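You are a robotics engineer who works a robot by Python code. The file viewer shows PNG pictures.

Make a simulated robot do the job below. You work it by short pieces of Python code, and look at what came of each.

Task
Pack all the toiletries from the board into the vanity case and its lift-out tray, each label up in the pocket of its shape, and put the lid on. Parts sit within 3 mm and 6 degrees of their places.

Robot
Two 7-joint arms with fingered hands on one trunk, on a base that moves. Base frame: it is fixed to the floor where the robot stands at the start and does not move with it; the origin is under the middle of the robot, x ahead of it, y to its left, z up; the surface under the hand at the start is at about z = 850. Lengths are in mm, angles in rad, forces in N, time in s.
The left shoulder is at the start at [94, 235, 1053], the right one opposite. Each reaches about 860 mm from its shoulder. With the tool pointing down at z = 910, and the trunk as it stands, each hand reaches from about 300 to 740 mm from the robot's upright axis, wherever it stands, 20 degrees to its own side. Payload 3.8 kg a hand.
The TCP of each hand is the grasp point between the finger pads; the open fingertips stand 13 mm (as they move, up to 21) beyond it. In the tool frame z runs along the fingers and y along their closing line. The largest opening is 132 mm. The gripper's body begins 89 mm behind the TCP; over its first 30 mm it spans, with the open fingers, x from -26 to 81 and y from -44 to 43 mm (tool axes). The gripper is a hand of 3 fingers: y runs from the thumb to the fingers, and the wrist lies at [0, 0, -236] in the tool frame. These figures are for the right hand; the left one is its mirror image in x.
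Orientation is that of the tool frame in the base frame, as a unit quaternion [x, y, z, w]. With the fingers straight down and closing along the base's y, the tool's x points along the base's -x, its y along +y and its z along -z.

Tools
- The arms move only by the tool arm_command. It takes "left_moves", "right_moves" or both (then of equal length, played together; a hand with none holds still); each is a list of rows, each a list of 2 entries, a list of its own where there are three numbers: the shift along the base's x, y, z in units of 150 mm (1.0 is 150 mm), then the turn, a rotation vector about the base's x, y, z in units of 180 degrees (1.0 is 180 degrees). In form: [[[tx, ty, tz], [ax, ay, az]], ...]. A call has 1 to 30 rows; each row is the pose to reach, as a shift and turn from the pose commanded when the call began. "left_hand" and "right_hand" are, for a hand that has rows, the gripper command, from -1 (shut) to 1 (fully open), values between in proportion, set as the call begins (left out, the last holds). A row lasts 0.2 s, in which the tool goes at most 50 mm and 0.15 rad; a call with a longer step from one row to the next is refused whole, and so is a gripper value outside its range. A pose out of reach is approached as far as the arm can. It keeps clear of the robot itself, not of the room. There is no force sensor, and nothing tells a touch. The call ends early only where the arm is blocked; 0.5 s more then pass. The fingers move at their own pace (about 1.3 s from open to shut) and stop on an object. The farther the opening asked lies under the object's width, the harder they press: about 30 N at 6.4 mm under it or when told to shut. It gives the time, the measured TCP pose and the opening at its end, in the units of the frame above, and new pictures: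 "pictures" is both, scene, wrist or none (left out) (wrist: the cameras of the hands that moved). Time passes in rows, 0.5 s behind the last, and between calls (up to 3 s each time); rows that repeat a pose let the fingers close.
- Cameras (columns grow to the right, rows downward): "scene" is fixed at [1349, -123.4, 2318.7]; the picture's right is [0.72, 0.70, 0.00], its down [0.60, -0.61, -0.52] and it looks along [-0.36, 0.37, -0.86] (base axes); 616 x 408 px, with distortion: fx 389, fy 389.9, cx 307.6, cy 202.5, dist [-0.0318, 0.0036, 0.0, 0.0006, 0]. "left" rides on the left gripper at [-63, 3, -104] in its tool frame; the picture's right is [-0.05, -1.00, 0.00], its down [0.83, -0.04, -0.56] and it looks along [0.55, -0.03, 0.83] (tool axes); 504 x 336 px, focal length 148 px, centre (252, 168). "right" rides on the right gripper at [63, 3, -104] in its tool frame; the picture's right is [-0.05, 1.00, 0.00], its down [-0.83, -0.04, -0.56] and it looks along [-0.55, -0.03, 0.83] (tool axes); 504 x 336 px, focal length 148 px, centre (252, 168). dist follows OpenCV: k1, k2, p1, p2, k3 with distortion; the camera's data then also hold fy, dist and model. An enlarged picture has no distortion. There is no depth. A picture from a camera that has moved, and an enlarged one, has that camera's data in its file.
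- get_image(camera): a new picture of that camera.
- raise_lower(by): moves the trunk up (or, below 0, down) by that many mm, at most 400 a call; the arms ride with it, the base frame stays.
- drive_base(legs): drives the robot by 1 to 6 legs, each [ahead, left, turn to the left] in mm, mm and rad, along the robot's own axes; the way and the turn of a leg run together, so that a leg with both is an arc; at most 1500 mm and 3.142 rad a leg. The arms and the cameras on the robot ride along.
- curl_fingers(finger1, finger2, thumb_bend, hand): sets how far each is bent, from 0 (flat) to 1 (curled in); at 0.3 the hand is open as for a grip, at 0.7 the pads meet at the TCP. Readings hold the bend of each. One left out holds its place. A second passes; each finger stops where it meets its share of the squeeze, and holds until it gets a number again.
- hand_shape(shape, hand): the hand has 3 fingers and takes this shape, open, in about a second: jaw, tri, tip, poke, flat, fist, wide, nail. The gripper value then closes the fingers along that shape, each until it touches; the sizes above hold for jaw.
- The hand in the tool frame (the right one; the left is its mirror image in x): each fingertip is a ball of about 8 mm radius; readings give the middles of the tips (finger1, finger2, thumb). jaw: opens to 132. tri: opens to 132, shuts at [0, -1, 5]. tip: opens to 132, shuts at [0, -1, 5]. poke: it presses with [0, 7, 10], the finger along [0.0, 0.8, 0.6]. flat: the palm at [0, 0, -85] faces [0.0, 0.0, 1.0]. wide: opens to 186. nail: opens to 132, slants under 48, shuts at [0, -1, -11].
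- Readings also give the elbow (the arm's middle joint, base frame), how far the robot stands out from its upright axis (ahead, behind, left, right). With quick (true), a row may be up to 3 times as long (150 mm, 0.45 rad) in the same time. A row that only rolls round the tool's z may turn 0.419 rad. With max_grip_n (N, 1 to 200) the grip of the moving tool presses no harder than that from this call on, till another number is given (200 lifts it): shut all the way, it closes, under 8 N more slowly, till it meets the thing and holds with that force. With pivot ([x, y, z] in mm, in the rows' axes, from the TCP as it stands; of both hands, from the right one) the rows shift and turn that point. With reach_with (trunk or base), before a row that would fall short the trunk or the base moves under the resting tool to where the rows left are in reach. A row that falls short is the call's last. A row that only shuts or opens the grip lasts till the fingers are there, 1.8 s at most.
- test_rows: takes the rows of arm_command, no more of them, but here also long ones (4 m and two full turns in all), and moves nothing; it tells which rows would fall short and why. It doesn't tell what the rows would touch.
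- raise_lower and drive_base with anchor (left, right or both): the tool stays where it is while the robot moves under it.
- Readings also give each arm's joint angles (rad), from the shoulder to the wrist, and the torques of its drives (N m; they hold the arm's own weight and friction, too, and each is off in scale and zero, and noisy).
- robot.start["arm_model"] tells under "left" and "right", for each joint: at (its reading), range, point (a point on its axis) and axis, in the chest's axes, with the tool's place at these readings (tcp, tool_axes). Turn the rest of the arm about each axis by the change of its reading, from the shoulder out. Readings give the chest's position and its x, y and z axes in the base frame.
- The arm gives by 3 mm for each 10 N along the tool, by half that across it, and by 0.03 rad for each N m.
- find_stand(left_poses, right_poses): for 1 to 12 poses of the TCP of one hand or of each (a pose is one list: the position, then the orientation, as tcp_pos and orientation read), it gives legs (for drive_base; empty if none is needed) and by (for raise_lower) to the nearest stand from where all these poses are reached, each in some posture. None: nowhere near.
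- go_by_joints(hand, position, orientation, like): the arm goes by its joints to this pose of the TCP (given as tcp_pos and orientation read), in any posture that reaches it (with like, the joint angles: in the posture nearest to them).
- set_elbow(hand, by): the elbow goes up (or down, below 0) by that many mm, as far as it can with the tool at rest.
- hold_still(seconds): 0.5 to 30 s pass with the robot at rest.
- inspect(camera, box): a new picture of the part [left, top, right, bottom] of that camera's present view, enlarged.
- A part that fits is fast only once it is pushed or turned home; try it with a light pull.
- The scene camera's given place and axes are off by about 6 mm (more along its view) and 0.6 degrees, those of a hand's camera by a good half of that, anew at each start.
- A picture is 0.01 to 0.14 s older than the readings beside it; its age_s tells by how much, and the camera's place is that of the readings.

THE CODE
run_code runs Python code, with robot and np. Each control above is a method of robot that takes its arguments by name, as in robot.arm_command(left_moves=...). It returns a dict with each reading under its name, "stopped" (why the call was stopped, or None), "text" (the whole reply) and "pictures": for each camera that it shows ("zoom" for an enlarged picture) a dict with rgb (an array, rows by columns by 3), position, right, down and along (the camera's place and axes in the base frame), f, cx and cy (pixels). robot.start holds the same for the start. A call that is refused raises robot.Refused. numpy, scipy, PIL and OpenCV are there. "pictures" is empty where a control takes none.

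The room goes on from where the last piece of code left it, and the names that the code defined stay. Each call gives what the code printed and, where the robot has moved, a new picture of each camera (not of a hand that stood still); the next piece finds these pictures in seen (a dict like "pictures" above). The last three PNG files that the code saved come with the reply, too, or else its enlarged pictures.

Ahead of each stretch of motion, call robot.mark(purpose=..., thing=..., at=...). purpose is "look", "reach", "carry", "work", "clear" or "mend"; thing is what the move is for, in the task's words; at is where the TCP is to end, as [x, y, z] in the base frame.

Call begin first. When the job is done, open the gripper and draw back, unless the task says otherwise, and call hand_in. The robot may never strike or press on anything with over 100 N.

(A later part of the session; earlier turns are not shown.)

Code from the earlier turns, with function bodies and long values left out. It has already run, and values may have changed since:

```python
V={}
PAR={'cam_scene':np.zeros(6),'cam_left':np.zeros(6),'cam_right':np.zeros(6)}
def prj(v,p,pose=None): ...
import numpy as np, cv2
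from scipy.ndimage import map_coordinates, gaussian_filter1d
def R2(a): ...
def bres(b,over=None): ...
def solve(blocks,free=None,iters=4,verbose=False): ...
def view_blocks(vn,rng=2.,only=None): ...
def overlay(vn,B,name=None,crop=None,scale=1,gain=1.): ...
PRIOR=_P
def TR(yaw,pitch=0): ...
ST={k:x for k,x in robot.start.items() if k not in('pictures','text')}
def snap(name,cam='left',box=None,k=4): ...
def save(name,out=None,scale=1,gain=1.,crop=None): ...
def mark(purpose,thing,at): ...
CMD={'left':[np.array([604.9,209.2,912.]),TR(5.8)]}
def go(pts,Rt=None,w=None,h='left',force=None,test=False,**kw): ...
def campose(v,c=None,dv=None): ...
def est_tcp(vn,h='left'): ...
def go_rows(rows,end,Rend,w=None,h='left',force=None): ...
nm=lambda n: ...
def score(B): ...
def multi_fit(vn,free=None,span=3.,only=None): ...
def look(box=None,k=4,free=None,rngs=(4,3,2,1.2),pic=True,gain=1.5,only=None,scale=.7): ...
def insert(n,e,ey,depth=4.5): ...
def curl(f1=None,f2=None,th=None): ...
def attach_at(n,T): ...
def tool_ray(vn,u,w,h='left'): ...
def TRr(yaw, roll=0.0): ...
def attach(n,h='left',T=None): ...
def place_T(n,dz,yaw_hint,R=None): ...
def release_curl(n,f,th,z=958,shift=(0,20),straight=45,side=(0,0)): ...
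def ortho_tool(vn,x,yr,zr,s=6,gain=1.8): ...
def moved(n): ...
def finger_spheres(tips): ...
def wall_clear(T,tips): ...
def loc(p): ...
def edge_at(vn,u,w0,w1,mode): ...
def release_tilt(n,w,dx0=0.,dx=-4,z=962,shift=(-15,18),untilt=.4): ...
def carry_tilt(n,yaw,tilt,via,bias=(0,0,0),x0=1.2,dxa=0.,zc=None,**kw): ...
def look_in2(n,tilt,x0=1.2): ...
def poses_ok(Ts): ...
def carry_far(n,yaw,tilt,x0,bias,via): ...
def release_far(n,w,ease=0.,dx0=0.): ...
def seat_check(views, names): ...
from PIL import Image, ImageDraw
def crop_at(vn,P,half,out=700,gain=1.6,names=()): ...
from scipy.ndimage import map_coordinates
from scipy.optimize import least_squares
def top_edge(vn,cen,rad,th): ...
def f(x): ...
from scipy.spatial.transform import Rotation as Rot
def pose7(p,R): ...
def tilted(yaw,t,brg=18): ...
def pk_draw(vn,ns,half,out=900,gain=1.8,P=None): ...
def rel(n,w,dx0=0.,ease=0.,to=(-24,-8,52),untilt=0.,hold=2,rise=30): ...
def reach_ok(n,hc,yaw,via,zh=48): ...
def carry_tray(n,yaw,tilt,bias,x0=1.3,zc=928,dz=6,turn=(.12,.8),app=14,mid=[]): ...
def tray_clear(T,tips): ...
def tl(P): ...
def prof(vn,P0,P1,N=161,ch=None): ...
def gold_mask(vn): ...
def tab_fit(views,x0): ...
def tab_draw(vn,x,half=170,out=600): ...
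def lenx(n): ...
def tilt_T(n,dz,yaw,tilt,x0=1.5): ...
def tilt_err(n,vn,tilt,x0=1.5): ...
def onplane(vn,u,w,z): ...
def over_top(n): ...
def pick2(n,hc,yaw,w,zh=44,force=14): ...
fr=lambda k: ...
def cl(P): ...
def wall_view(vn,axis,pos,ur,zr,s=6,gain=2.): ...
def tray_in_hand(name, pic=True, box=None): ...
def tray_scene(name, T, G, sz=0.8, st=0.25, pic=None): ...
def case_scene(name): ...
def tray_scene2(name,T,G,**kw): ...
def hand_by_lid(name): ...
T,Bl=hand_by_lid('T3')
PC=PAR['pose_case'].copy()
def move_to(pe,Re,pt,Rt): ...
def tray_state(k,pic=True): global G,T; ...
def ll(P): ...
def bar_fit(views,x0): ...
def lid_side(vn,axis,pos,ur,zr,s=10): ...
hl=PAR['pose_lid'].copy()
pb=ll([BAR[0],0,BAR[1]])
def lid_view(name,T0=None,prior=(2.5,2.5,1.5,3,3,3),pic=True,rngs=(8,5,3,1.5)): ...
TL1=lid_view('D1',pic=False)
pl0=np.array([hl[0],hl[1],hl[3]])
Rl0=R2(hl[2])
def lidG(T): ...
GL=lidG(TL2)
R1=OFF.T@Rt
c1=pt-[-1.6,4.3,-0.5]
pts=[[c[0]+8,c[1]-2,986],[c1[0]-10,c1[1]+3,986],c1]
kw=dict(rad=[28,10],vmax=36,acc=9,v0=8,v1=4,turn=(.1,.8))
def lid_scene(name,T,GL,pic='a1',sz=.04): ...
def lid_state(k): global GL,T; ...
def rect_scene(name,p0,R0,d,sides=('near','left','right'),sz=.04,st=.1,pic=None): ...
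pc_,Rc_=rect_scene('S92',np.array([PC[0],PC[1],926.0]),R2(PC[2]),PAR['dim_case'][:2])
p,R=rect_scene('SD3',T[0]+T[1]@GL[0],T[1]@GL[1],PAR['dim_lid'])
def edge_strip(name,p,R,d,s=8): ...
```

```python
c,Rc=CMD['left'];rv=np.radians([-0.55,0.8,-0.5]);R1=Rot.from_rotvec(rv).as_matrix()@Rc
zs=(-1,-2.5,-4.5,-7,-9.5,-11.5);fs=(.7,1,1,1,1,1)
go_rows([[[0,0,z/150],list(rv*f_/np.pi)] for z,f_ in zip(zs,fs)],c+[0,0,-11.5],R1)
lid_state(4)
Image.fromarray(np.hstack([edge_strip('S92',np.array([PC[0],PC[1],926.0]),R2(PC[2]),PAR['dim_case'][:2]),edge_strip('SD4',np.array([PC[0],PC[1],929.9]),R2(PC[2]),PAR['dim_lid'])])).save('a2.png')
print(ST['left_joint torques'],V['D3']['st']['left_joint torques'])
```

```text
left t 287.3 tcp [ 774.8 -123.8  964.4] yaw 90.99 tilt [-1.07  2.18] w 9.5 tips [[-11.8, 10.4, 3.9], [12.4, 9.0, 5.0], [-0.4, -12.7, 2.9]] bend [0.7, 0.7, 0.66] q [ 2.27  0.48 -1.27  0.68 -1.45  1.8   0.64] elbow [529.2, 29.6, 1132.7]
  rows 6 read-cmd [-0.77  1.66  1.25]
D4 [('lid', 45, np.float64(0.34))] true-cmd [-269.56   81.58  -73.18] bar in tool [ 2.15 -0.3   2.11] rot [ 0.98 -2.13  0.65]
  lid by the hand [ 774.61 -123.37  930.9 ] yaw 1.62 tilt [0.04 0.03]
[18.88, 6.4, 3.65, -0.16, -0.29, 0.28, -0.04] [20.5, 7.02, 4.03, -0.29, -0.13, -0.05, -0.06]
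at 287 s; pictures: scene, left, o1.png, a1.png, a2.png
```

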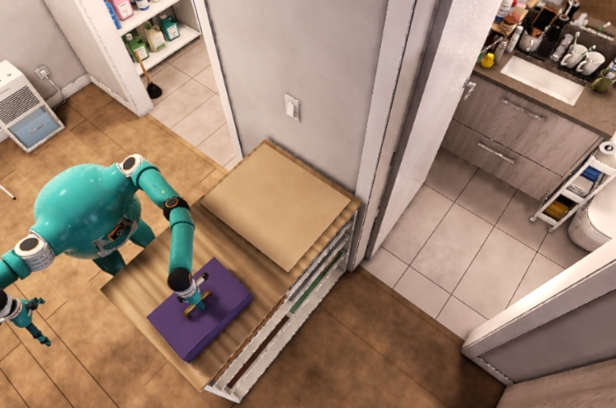

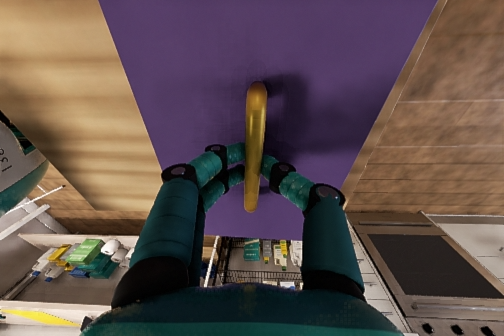

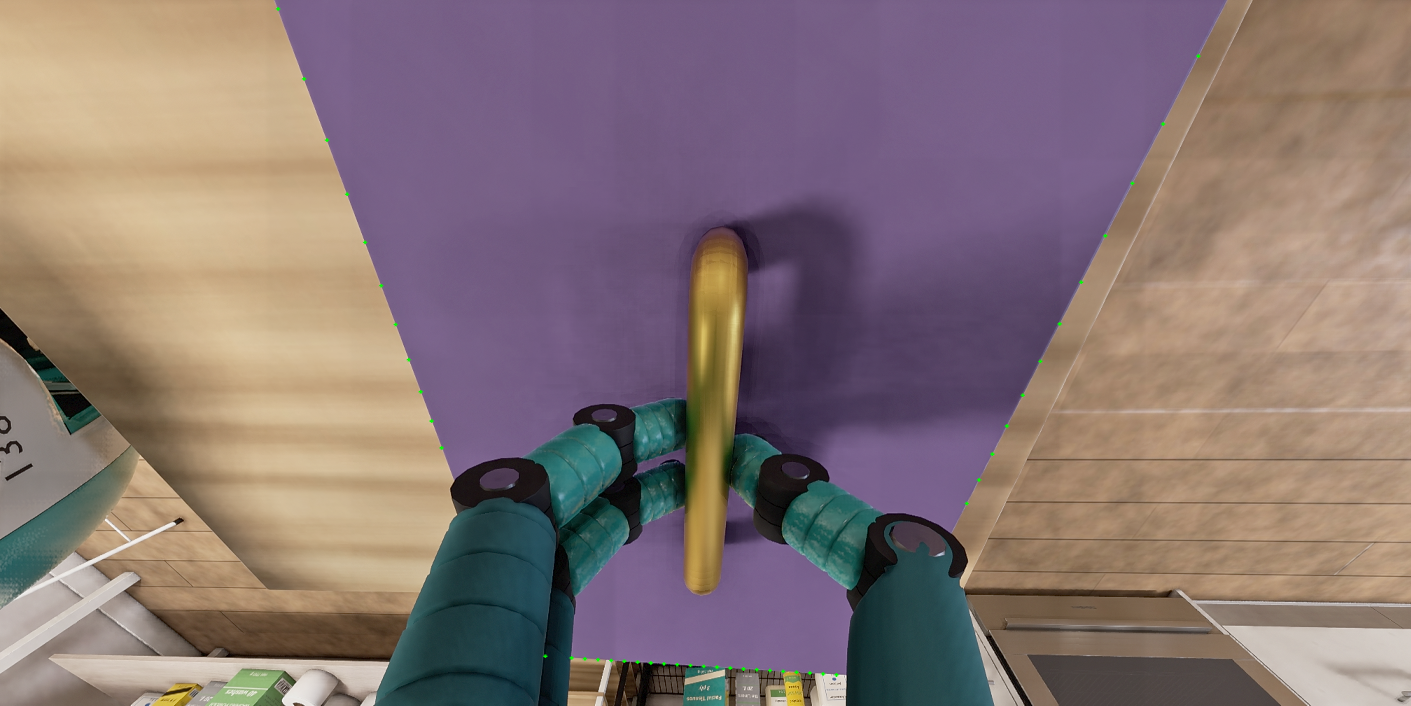

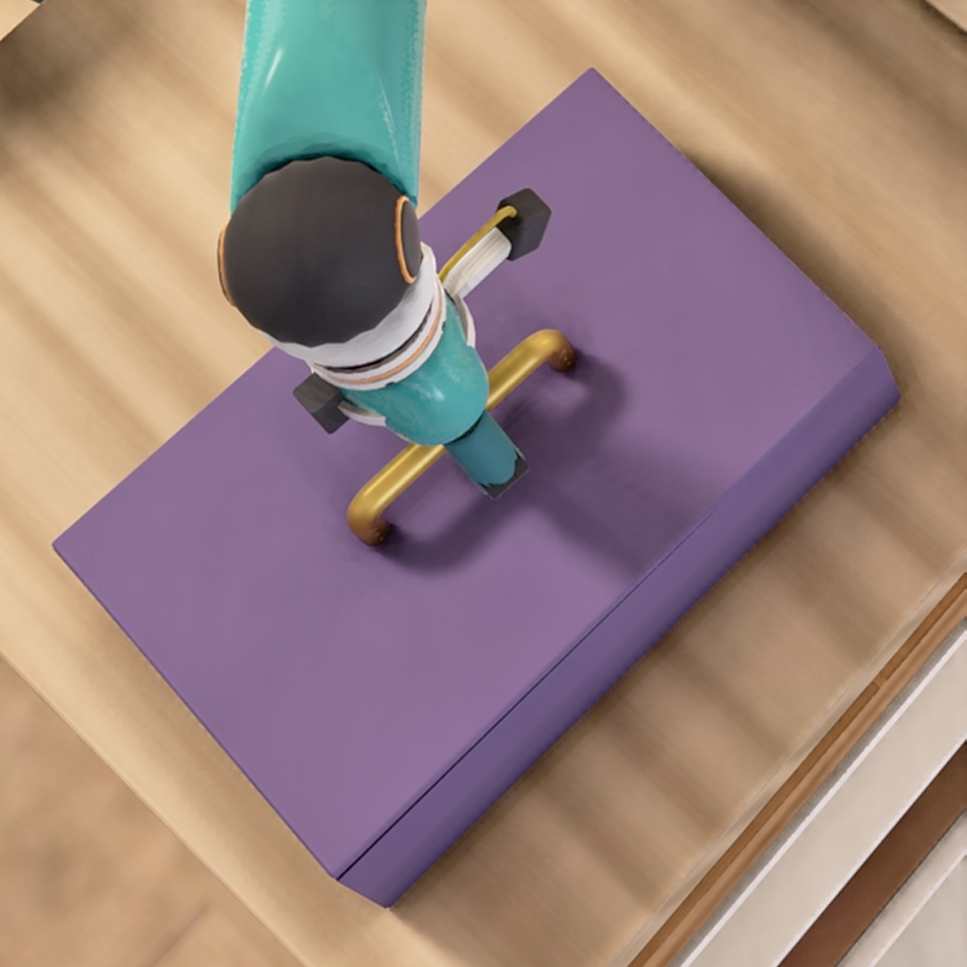

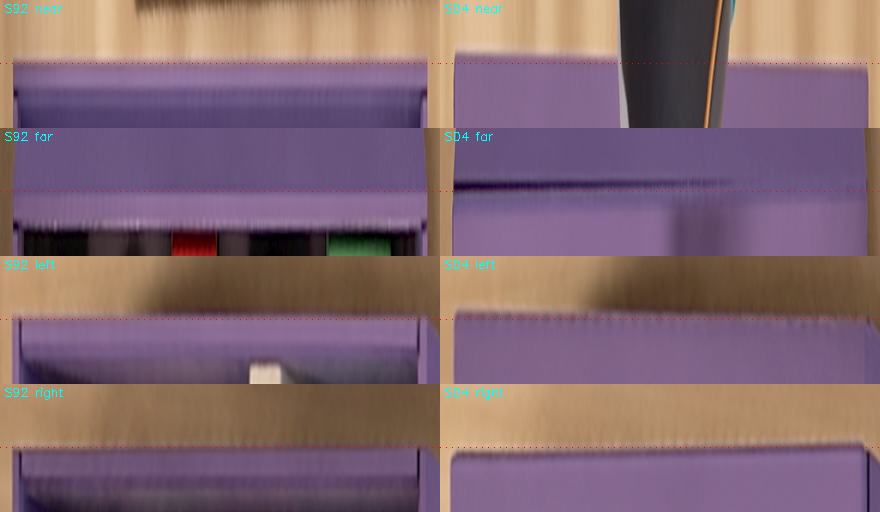

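```python
c,Rc=CMD['left'];rv=np.radians([0,0,0.3]);R1=Rot.from_rotvec(rv).as_matrix()@Rc
mark('work','lid',c+[0,0,-1])
go_rows([[[0,0,z/150],list(rv/np.pi)] for z in (-1,-3.5,-6,-6)],c+[0,0,-6],R1)
lid_state(5)
Image.fromarray(np.hstack([edge_strip('SD4',np.array([PC[0],PC[1],929.9]),R2(PC[2]),PAR['dim_lid']),edge_strip('SD5',np.array([PC[0],PC[1],929.9]),R2(PC[2]),PAR['dim_lid'])])).save('a2.png')
print(ST['left_joint torques'])
```

```text
left t 288.5 tcp [ 774.8 -122.4  956.2] yaw 91.47 tilt [-0.76  2.5 ] w 1.1 tips [[-12.2, 2.5, 3.3], [12.0, 2.0, 3.1], [0.1, -4.3, -0.4]] bend [0.73, 0.73, 0.71] q [ 2.26  0.47 -1.28  0.67 -1.45  1.8   0.65] elbow [534.5, 26.9, 1131.7]
  rows 4 read-cmd [-0.77  3.06 -0.95]
Traceback (most recent call last):
  File "code170", line 5, in <module>
    lid_state(5)
    ~~~~~~~~~^^^
  File "code166", line 16, in lid_state
    TLk=lid_view('D%d'%k,T0=TL1,prior=(1.5,1.5,3,40,40,30),rngs=(14,8,5,3,1.5));GL=lidG(TLk);v=V['D%d'%k]
  File "code163", line 9, in lid_view
    B=[b for b in view_blocks(name,rng) if b['n']=='lid' or (T0 is None and b['n']=='case')];solve(B,lambda k:k=='dv_'+name)
                                                                                             ~~~~~^^^^^^^^^^^^^^^^^^^^^^^^^^
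ValueError: zero-size array to reduction operation maximum which has no identity
at 288 s; pictures: scene, left, 2590_zoom.png, 2591_zoom.png, 2592_zoom.png
```

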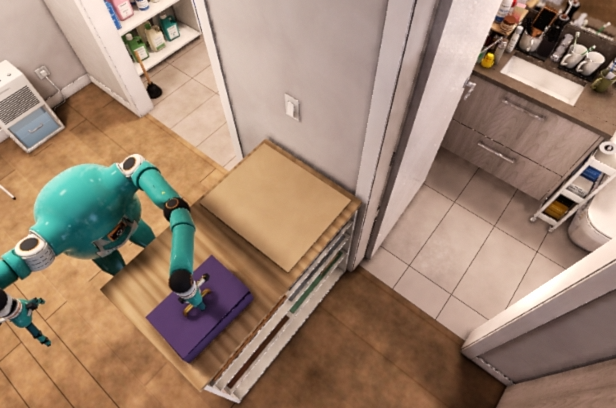

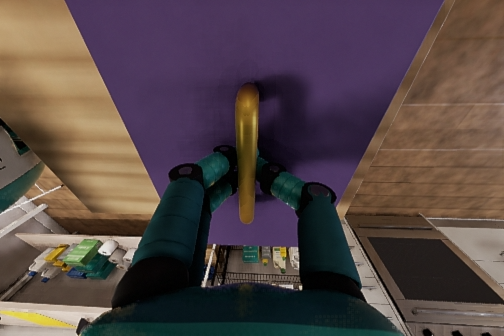

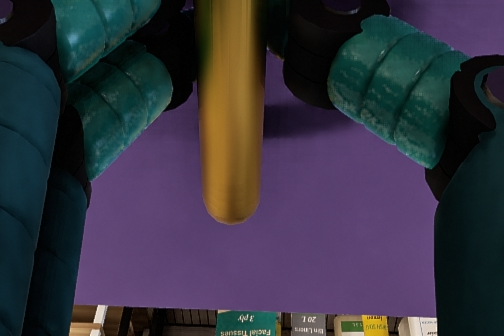

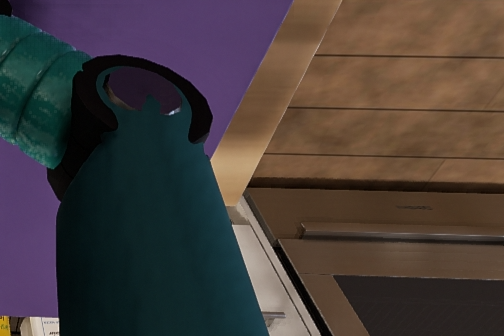

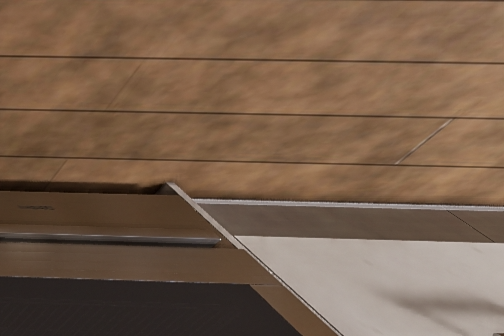

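```python
snap('SD5','scene',[138,248,262,372],6);save('SD5','a1',scale=1.3,gain=1.6)
Image.fromarray(np.hstack([edge_strip('SD4',np.array([PC[0],PC[1],929.9]),R2(PC[2]),PAR['dim_lid']),edge_strip('SD5',np.array([PC[0],PC[1],929.9]),R2(PC[2]),PAR['dim_lid'])])).save('a2.png')
print(ST['left_joint torques'],V['D4']['st']['left_joint torques'],V['D3']['st']['left_joint torques'],V['T6']['st']['left_joint torques'])
v=V['D5'];v['T0']=(TL1[0]+[0,0,-9],TL1[1]);PAR['dv_D5']=np.zeros(6);PRIOR['dv_D5']=(np.zeros(6),[4,4,5,40,40,30])
v['T0']=(pb-(R2(hl[2])@lidG(est_tcp('D4'))[1].T)@np.array([2.1,2.5,-6.5]),R2(hl[2])@lidG(est_tcp('D4'))[1].T)
for rng in (16,10,5,3,1.5):
    B=[b for b in view_blocks('D5',rng) if b['n']=='lid'];solve(B,lambda k:k=='dv_D5')
TT=est_tcp('D5');print([(len(b['obs']),np.median(np.abs(bres(b)))) for b in B],'bar in tool',TT[1].T@(pb-TT[0]),np.degrees(Rot.from_matrix(TR(90)@TT[1].T@R2(hl[2])).as_rotvec()))
overlay('D5',B,'o1',scale=.6,gain=1.5)
```

```text
[21.17, 6.44, 4.09, 0.04, 0.06, 0.09, 0.02] [18.88, 6.4, 3.65, -0.16, -0.29, 0.28, -0.04] [20.5, 7.02, 4.03, -0.29, -0.13, -0.05, -0.06] [16.72, 4.43, 3.57, -0.37, 0.06, -0.09, -0.04]
[(30, np.float64(0.3334115479227414))] bar in tool [ 2.47  1.26 -9.24] [ 0.48 -0.82  1.08]
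at 288 s; pictures: a1.png, a2.png, o1.png
```

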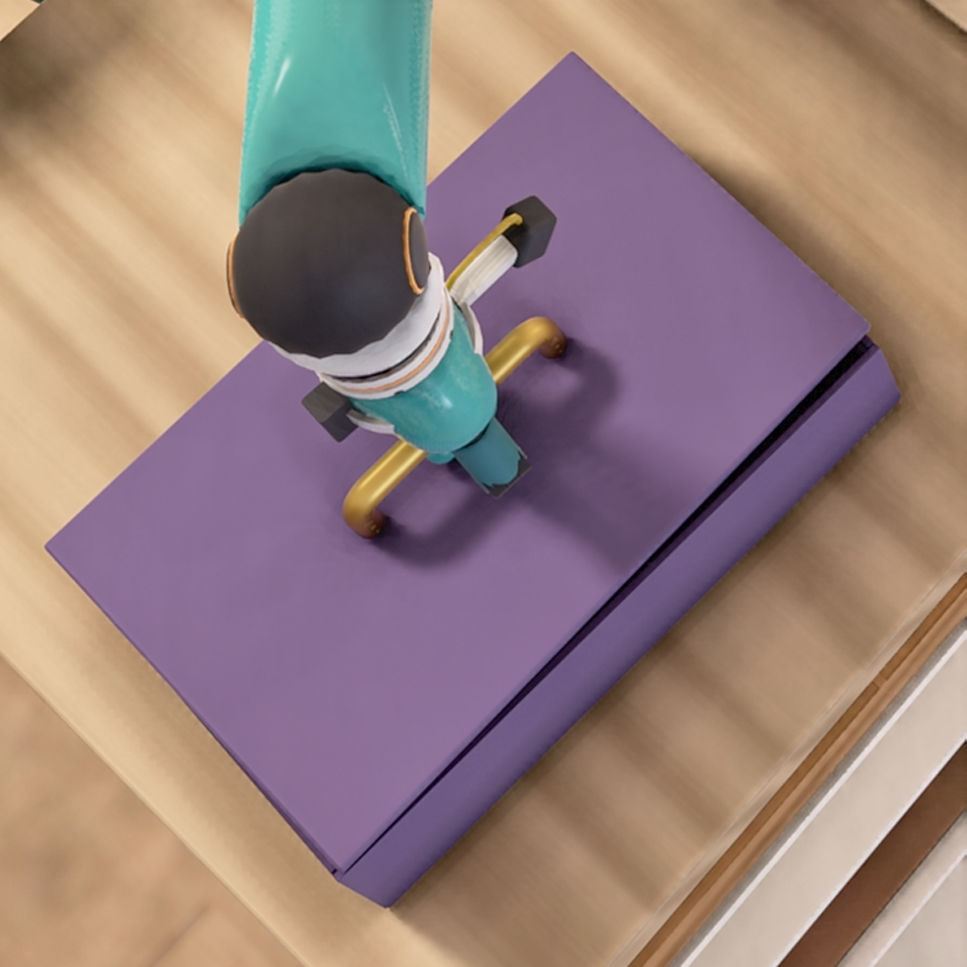

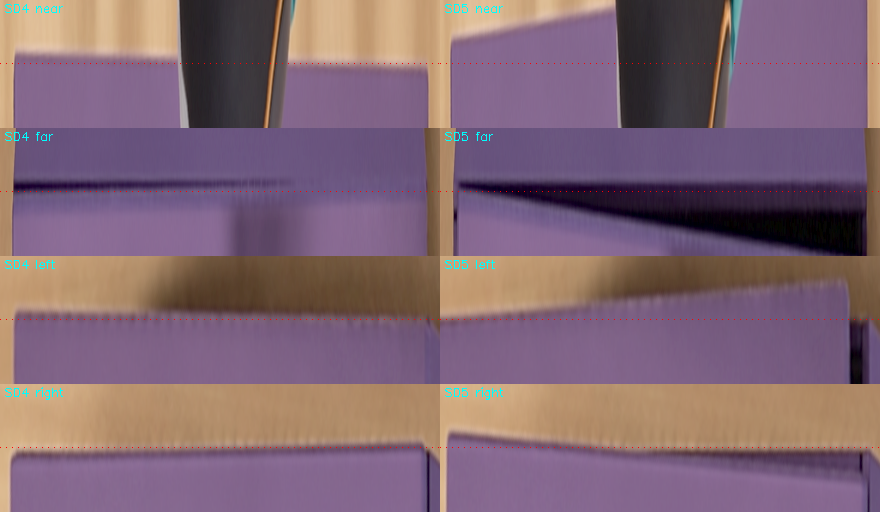

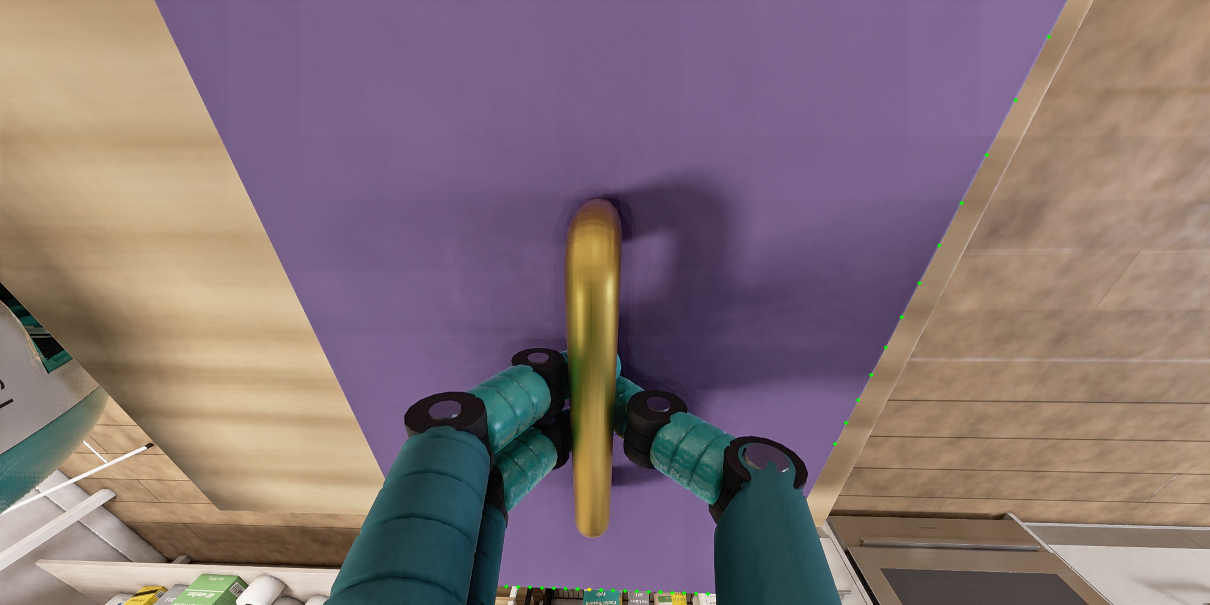

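```python
def lid_hand(name,bar0,rot0,pic=True):
    v=V[name];best=None
    for dz in (0,-3,3):
      for dr in (0,-2,2):
        Rg=TR(90).T@Rot.from_rotvec(np.radians(np.array(rot0)+[0,dr,0])).as_matrix();Rh=R2(hl[2])@Rg.T
        v['T0']=(pb-Rh@(np.array(bar0)+[0,0,dz]),Rh);PAR['dv_'+name]=np.zeros(6);PRIOR['dv_'+name]=(np.zeros(6),[2,2,5,40,40,30])
        try:
            for rng in (16,8,4,1.5):
                B=[b for b in view_blocks(name,rng) if b['n']=='lid'];solve(B,lambda k:k=='dv_'+name)
        except Exception: continue
        N_=sum(len(b['obs']) for b in B);m=np.median(np.abs(bres(B[0])))
        if best is None or N_-10*m>best[0]: best=(N_-10*m,v['T0'],PAR['dv_'+name].copy(),B,N_,m)
        if N_>=44 and m<.4: break
      if best and best[4]>=44 and best[5]<.4: break
    _,v['T0'],PAR['dv_'+name],B,N_,m=best;TT=est_tcp(name)
    print(name,N_,round(m,2),'bar in tool',TT[1].T@(pb-TT[0]),'rot',np.degrees(Rot.from_matrix(TR(90)@TT[1].T@R2(hl[2])).as_rotvec()))
    if pic: overlay(name,B,'o1',scale=.6,gain=1.5)
    return lidG(TT)
GL=lid_hand('D5',[2.2,3.5,-13],[.5,-2.5,2.])
v=V['D5'];T=((v['Treal'][0]+CMD['left'][0])/2+[-1.0,3.6,-.2],v['Treal'][1]);p0=T[0]+T[1]@GL[0];R0=T[1]@GL[1];print('lid by the hand',p0,'yaw %.2f'%np.degrees(np.arctan2(R0[1,0],R0[0,0])),'tilt',np.degrees(R0[:2,2]))
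Image.fromarray(edge_strip('SD5',p0,R0,PAR['dim_lid'])).save('a2.png')
```

```text
D5 40 0.33 bar in tool [  3.16   3.99 -11.68] rot [ 1.37 -1.15  1.96]
lid by the hand [ 771.23 -122.79  937.77] yaw 3.46 tilt [ 1.37 -0.65]
at 288 s; pictures: o1.png, a2.png
```

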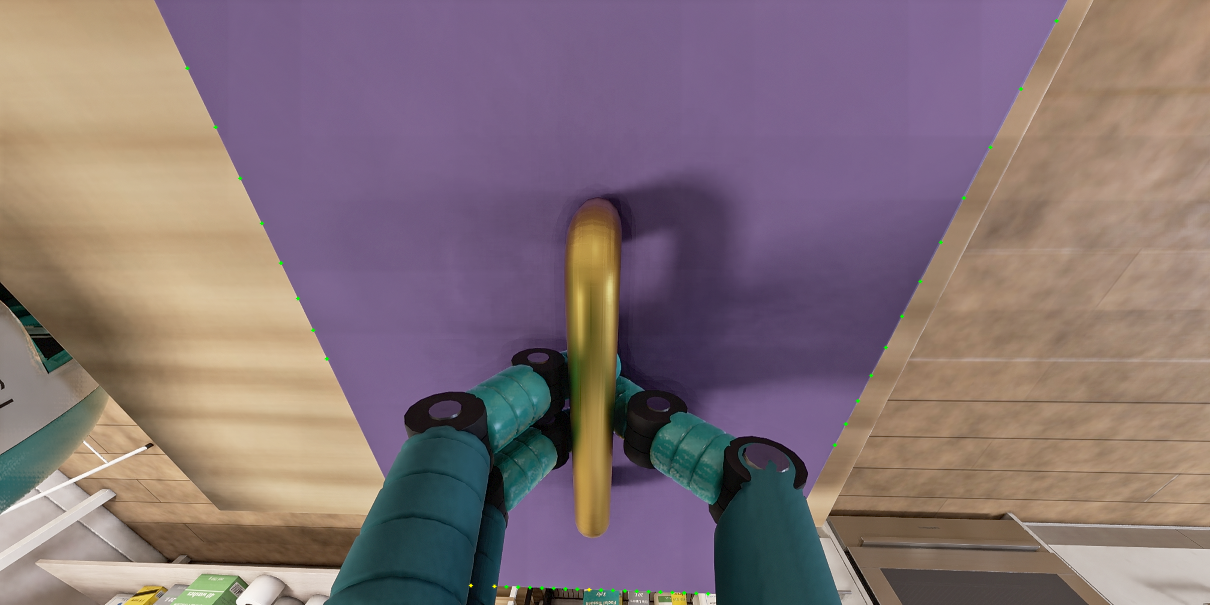

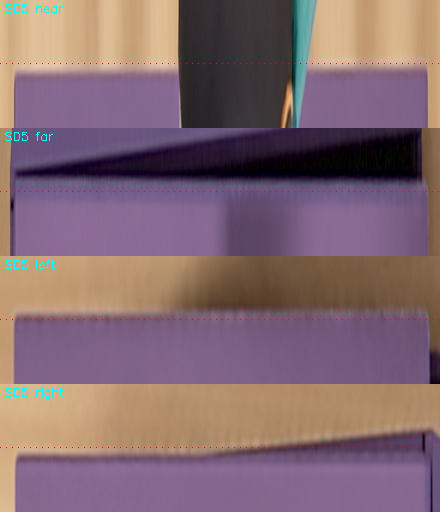

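```python
pe=p0+[1.0,0.7,0];D=Rot.from_rotvec(np.radians([-0.6,-1.15,0])).as_matrix()@R2(-1.3);off=T[0]-p0
c,Rc=CMD['left'];d=np.array([PC[0]-pe[0],PC[1]-pe[1],0])+(D@off-off);rv=Rot.from_matrix(D).as_rotvec();print(d,np.degrees(rv))
mark('mend','lid',c+d+[0,0,-8.5])
zs=(1,1,-1,-3.5,-6,-8.5);fs=(.6,1,1,1,1,1)
go_rows([[list((d*f_+[0,0,z])/150),list(rv*f_/np.pi)] for z,f_ in zip(zs,fs)],c+d+[0,0,-8.5],D@Rc)
def lid_state2(k,bar0,rot0):
    global GL,T,p0,R0
    v=snap('D%d'%k,k=4);v['Treal']=v['T0'];GL=lid_hand('D%d'%k,bar0,rot0)
    T=((v['Treal'][0]+CMD['left'][0])/2+[0,4.3,-.2],v['Treal'][1]);p0=T[0]+T[1]@GL[0];R0=T[1]@GL[1];print('lid by the hand',p0,'yaw %.2f'%np.degrees(np.arctan2(R0[1,0],R0[0,0])),'tilt',np.degrees(R0[:2,2]),'torques',ST['left_joint torques'])
    snap('SD%d'%k,'scene',[138,248,262,372],6);save('SD%d'%k,'a1',scale=1.2,gain=1.6)
    Image.fromarray(np.hstack([edge_strip('S92',np.array([PC[0],PC[1],926.0]),R2(PC[2]),PAR['dim_case'][:2]),edge_strip('SD%d'%k,np.array([PC[0],PC[1],929.9]),R2(PC[2]),PAR['dim_lid'])])).save('a2.png')
lid_state2(6,[3.1,4,-11.7],[1.3,-1.2,2.])
```

```text
[ 2.54 -0.79  0.03] [-0.59 -1.16 -1.3 ]
left t 290.1 tcp [ 778.8 -124.7  950.1] yaw 90.50 tilt [-1.38  1.21] w 0.0 tips [[-12.3, -0.4, 2.1], [11.5, -1.0, 3.2], [-0.1, -0.8, -0.9]] bend [0.74, 0.74, 0.73] q [ 2.25  0.49 -1.27  0.72 -1.46  1.76  0.65] elbow [533.2, 34.3, 1128.3]
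  rows 6 read-cmd [0.69 1.55 1.41]
D6 39 0.23 bar in tool [  3.88   4.49 -14.06] rot [1.33 0.77 2.48]
lid by the hand [ 773.91 -124.36  932.92] yaw 2.92 tilt [1.94 0.01] torques [18.8, 5.06, 3.64, -0.51, 0.0, 0.04, 0.0]
at 290 s; pictures: scene, left, o1.png, a1.png, a2.png
```

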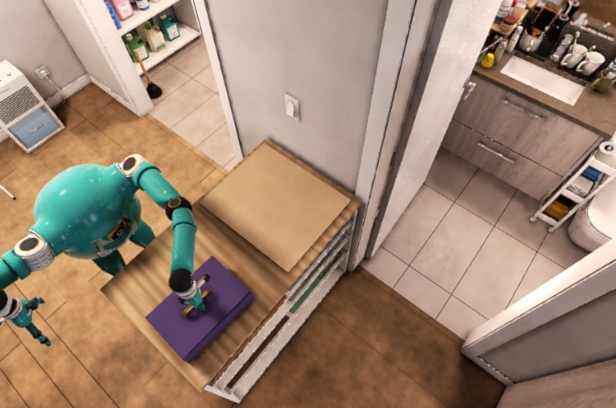

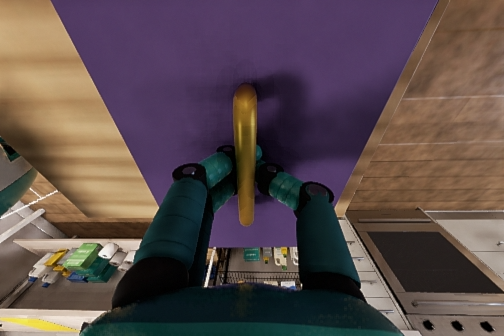

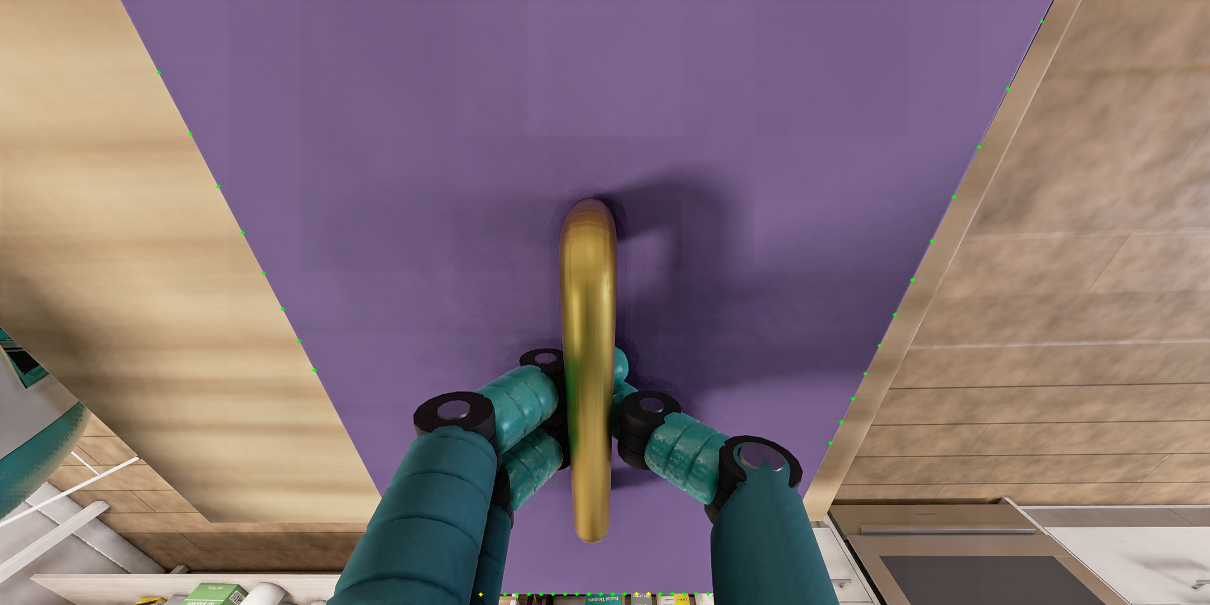

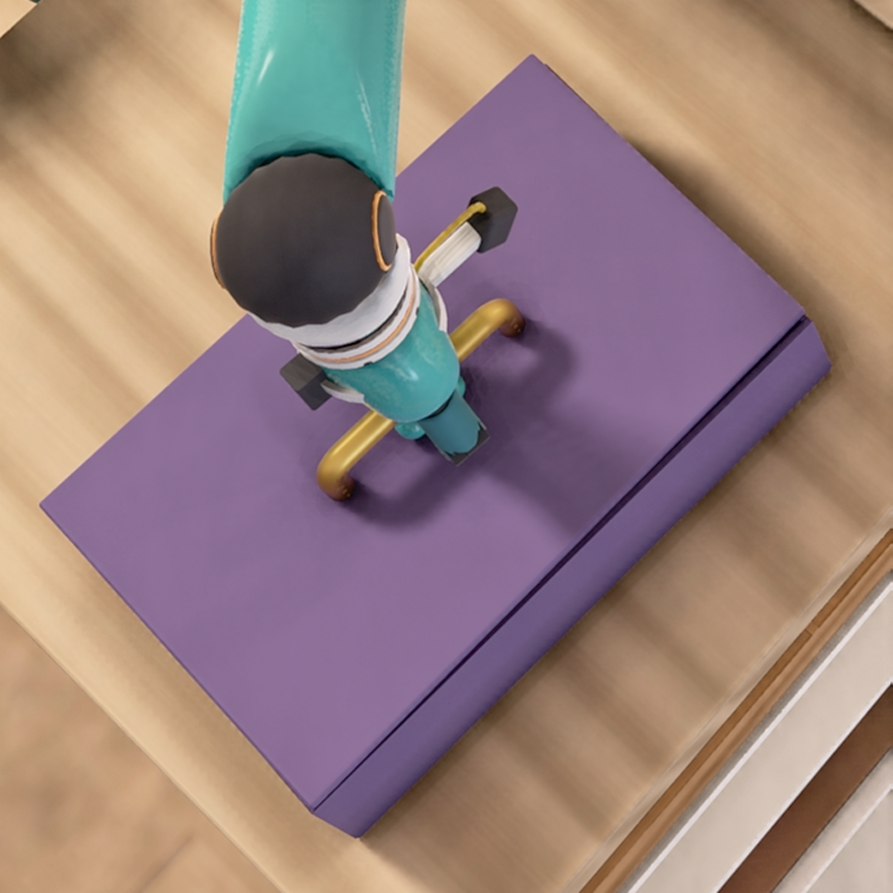

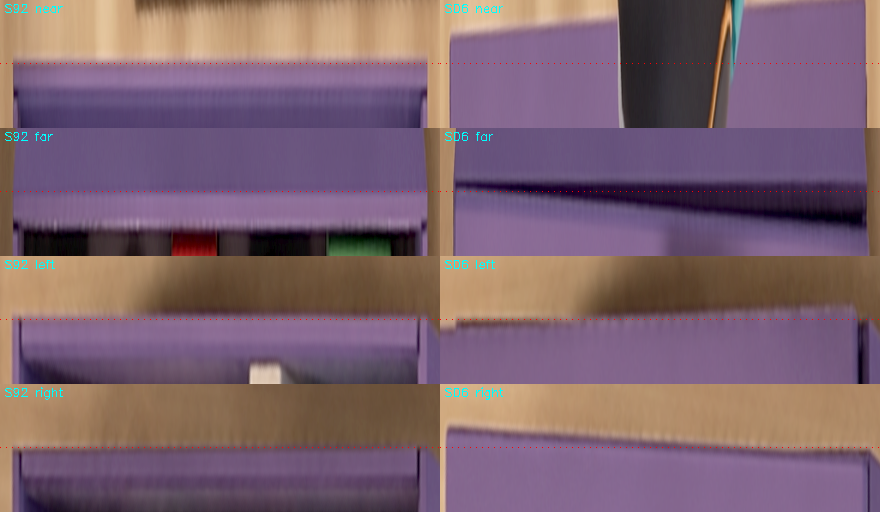

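```python
c,Rc=CMD['left'];d=np.array([2.4,0.5,0]);rv=np.radians([0,0,-0.9])
zs=(0,0,-1.5,-3.8);fs=(.5,1,1,1)
go_rows([[list((d*f_+[0,0,z])/150),list(rv*f_/np.pi)] for z,f_ in zip(zs,fs)],c+d+[0,0,-3.8],R2(-.9)@Rc)
lid_state2(7,[3.9,4.5,-14],[1.3,-1.0,2.5])
```

```text
left t 291.1 tcp [ 779.7 -123.5  950.5] yaw 89.36 tilt [-1.53  0.9 ] w 0.0 tips [[-12.3, -0.4, 2.1], [11.0, -1.5, 3.2], [-0.1, -0.8, -0.9]] bend [0.74, 0.74, 0.73] q [ 2.25  0.49 -1.27  0.71 -1.46  1.76  0.63] elbow [533.3, 29.2, 1126.1]
  rows 4 read-cmd [-0.81  2.25  5.61]
D7 39 0.18 bar in tool [  4.1    4.66 -14.46] rot [1.41 0.75 3.51]
lid by the hand [ 775.39 -123.96  931.31] yaw 2.91 tilt [1.69 0.03] torques [14.54, 4.41, 2.37, 0.06, -0.09, -0.24, 0.0]
at 291 s; pictures: scene, o1.png, a1.png, a2.png
```

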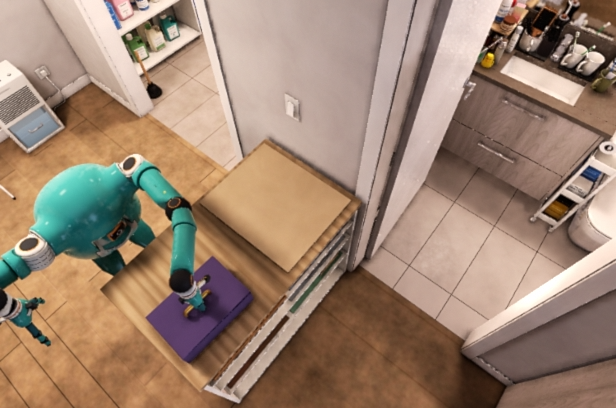

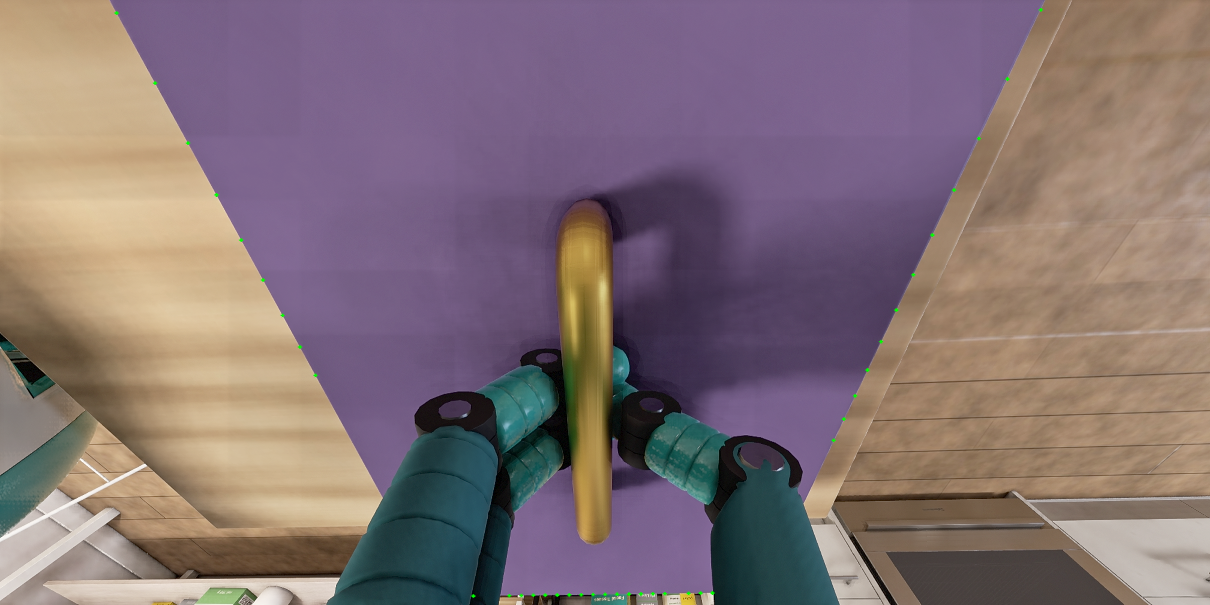

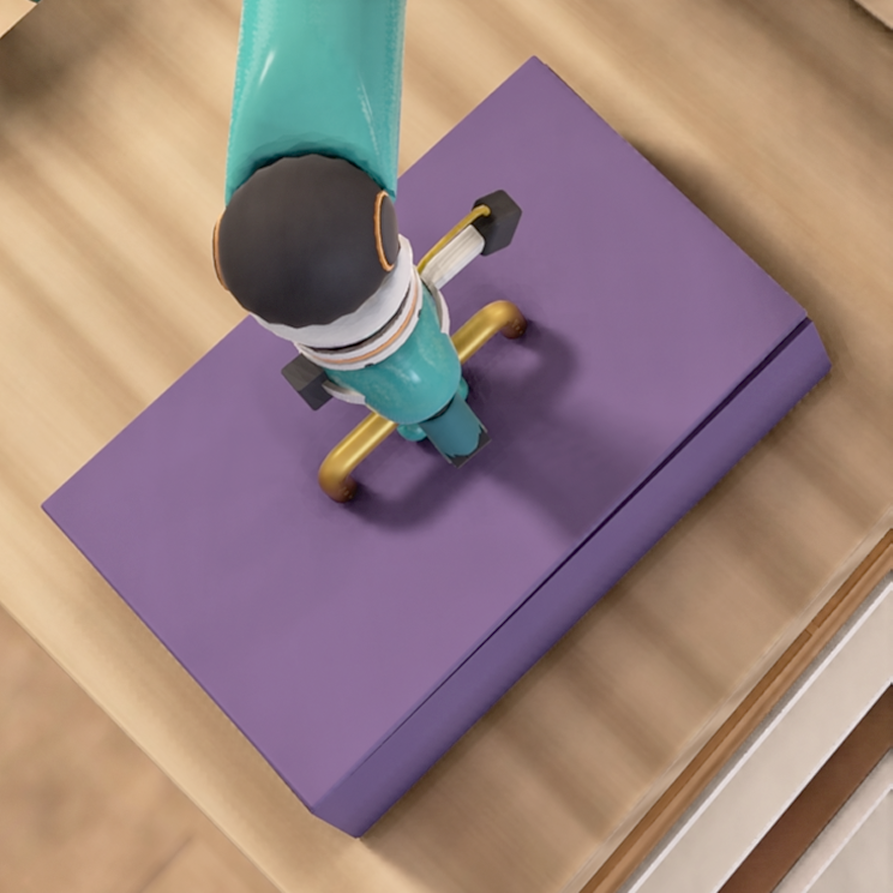

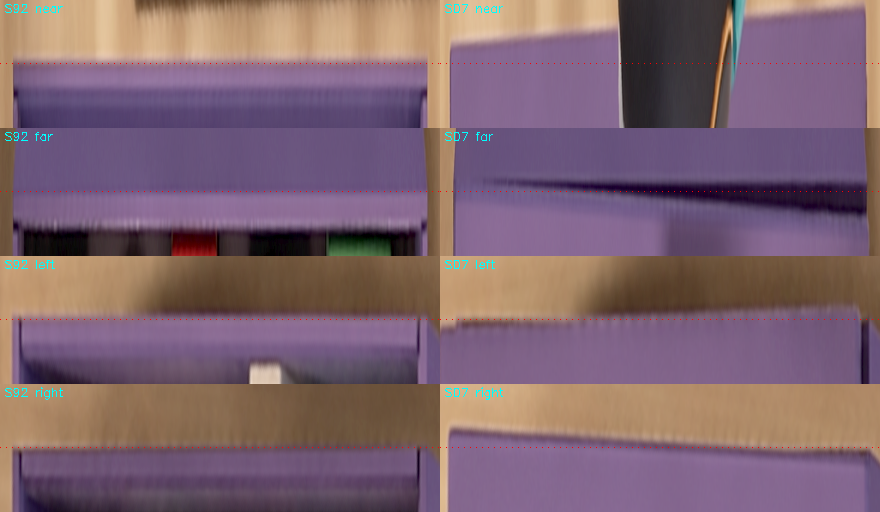

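```python
c,Rc=CMD['left'];dz=959.5-c[2];mark('mend','lid',c+[0,0,dz])
go_rows([[[0,0,dz*f_/150],[0,0,0]] for f_ in (.3,.6,.85,1)],c+[0,0,dz],Rc)
lid_state2(8,[3.5,4.2,-12],[1.3,-1.0,2.5])
Image.fromarray(edge_strip('SD8',p0,R0,PAR['dim_lid'])).save('a2.png')
```

```text
left t 292.2 tcp [ 782.3 -123.4  959.2] yaw 89.37 tilt [-1.45  1.14] w 0.0 tips [[-12.3, -0.4, 2.1], [12.6, -0.9, 2.6], [-0.1, -0.8, -0.9]] bend [0.74, 0.74, 0.73] q [ 2.27  0.48 -1.27  0.67 -1.46  1.78  0.61] elbow [529.5, 25.5, 1130.3]
  rows 4 read-cmd [ 1.79  2.35 -0.3 ]
D8 40 0.18 bar in tool [  3.71   4.34 -13.92] rot [ 1.08 -0.06  3.94]
lid by the hand [ 777.12 -123.73  942.76] yaw 3.35 tilt [1.11 0.3 ] torques [21.04, 6.42, 4.14, -0.13, 0.05, 0.05, -0.02]
at 292 s; pictures: scene, left, o1.png, a1.png, a2.png
```

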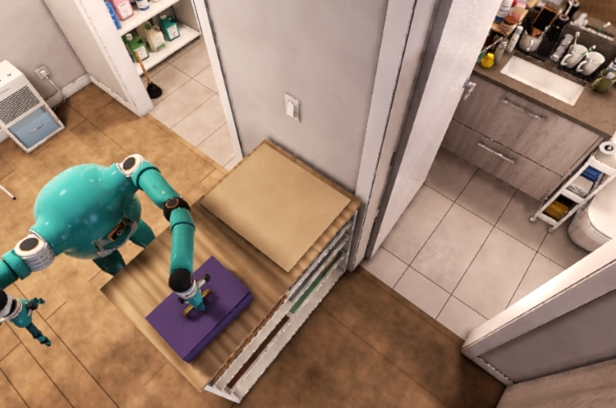

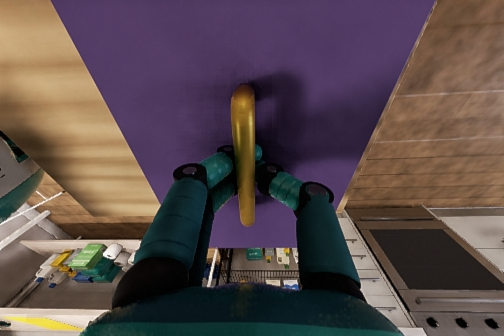

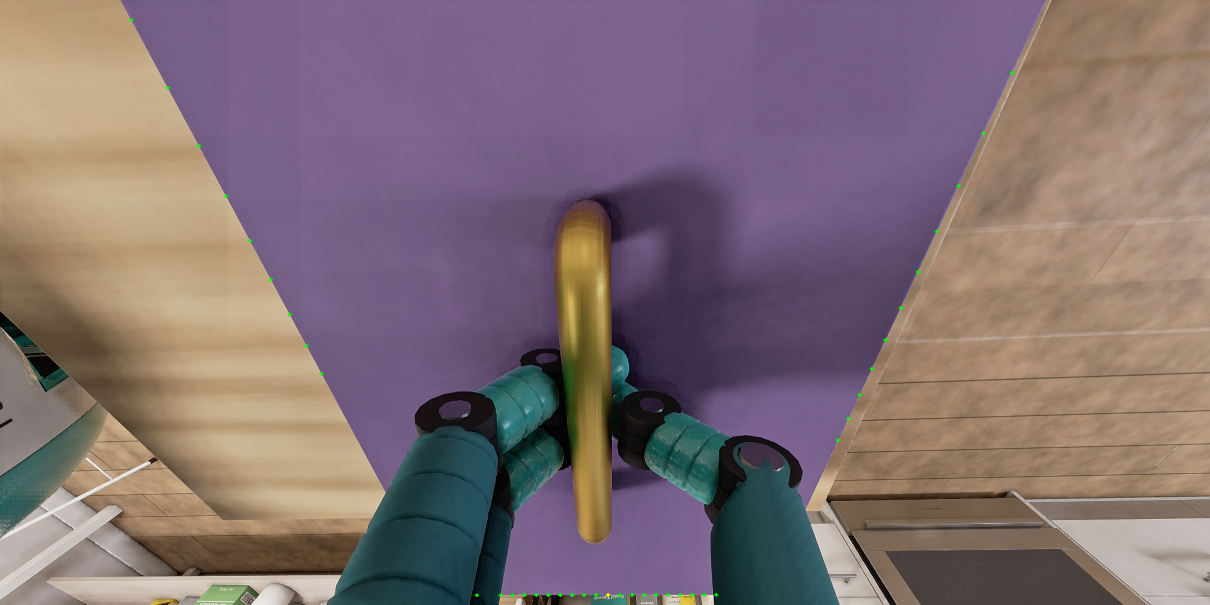

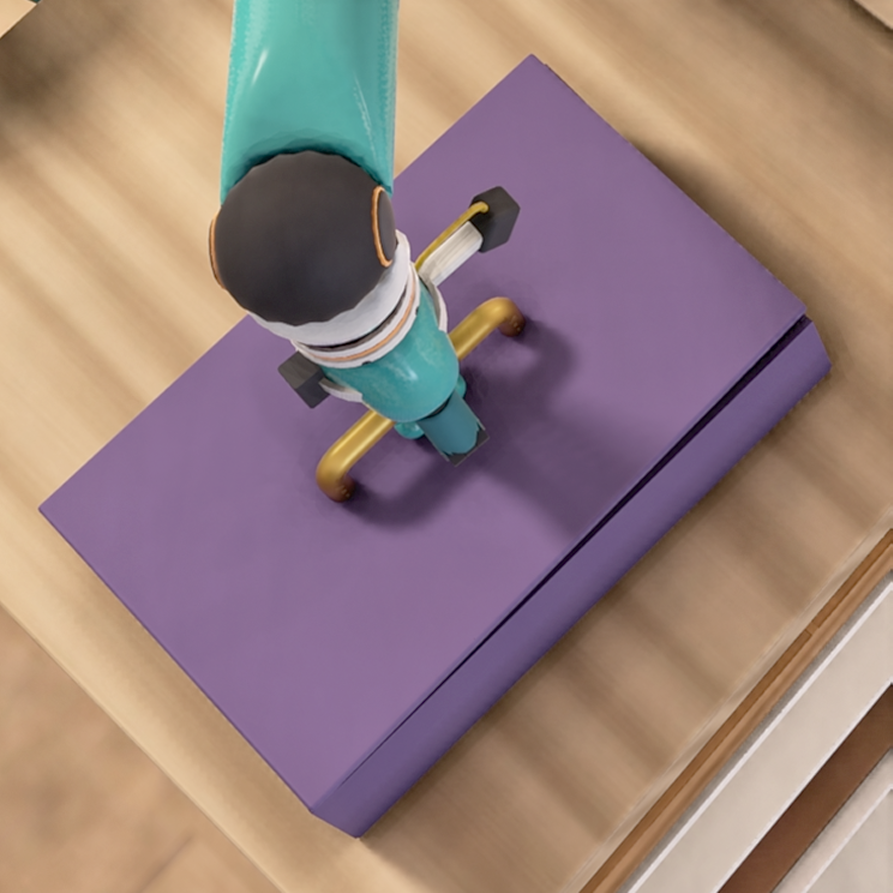

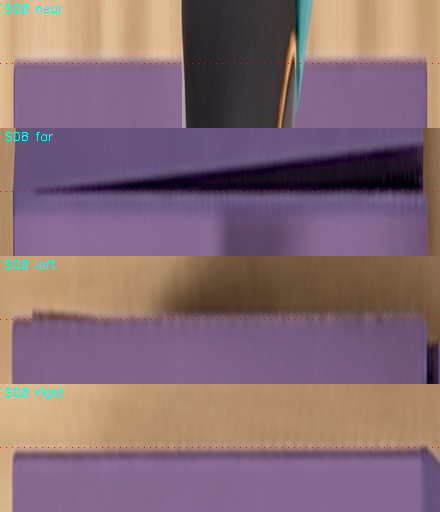

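```python
D=Rot.from_rotvec(np.radians([0.3,-1.1,0])).as_matrix()@R2(-1.25);off=T[0]-p0
c,Rc=CMD['left'];d=np.array([-1.2,0.5,0])+(D@off-off);rv=Rot.from_matrix(D).as_rotvec();print(d,np.degrees(rv))
zs=(-.5,-2.5,-4);fs=(.5,.9,1)
go_rows([[list((d*f_+[0,0,z])/150),list(rv*f_/np.pi)] for z,f_ in zip(zs,fs)],c+d+[0,0,-4],D@Rc)
lid_state2(9,[3.7,4.3,-13.9],[1.1,-0.1,3.9])
Image.fromarray(np.hstack([edge_strip('SD9',p0,R0,PAR['dim_lid']),edge_strip('SD9',np.array([PC[0],PC[1],p0[2]]),R2(PC[2]),PAR['dim_lid'])])).save('a2.png')
```

```text
[-1.44  0.33  0.09] [ 0.31 -1.1  -1.25]
left t 293.2 tcp [ 779.6 -122.9  954.9] yaw 88.38 tilt [-1.21  0.26] w 0.0 tips [[-12.3, -0.4, 2.1], [12.6, -0.9, 2.6], [-0.1, -0.8, -0.9]] bend [0.74, 0.74, 0.73] q [ 2.25  0.51 -1.27  0.75 -1.46  1.76  0.63] elbow [529.8, 32.2, 1129.8]
  rows 3 read-cmd [ 0.53  2.52 -0.69]
D9 42 0.19 bar in tool [  3.92   4.69 -13.88] rot [1.27 0.13 3.59]
lid by the hand [ 774.88 -123.06  938.5 ] yaw 2.00 tilt [ 0.34 -0.08] torques [20.79, 5.7, 4.5, -0.42, -0.01, 0.0, -0.03]
at 293 s; pictures: scene, left, o1.png, a1.png, a2.png
```

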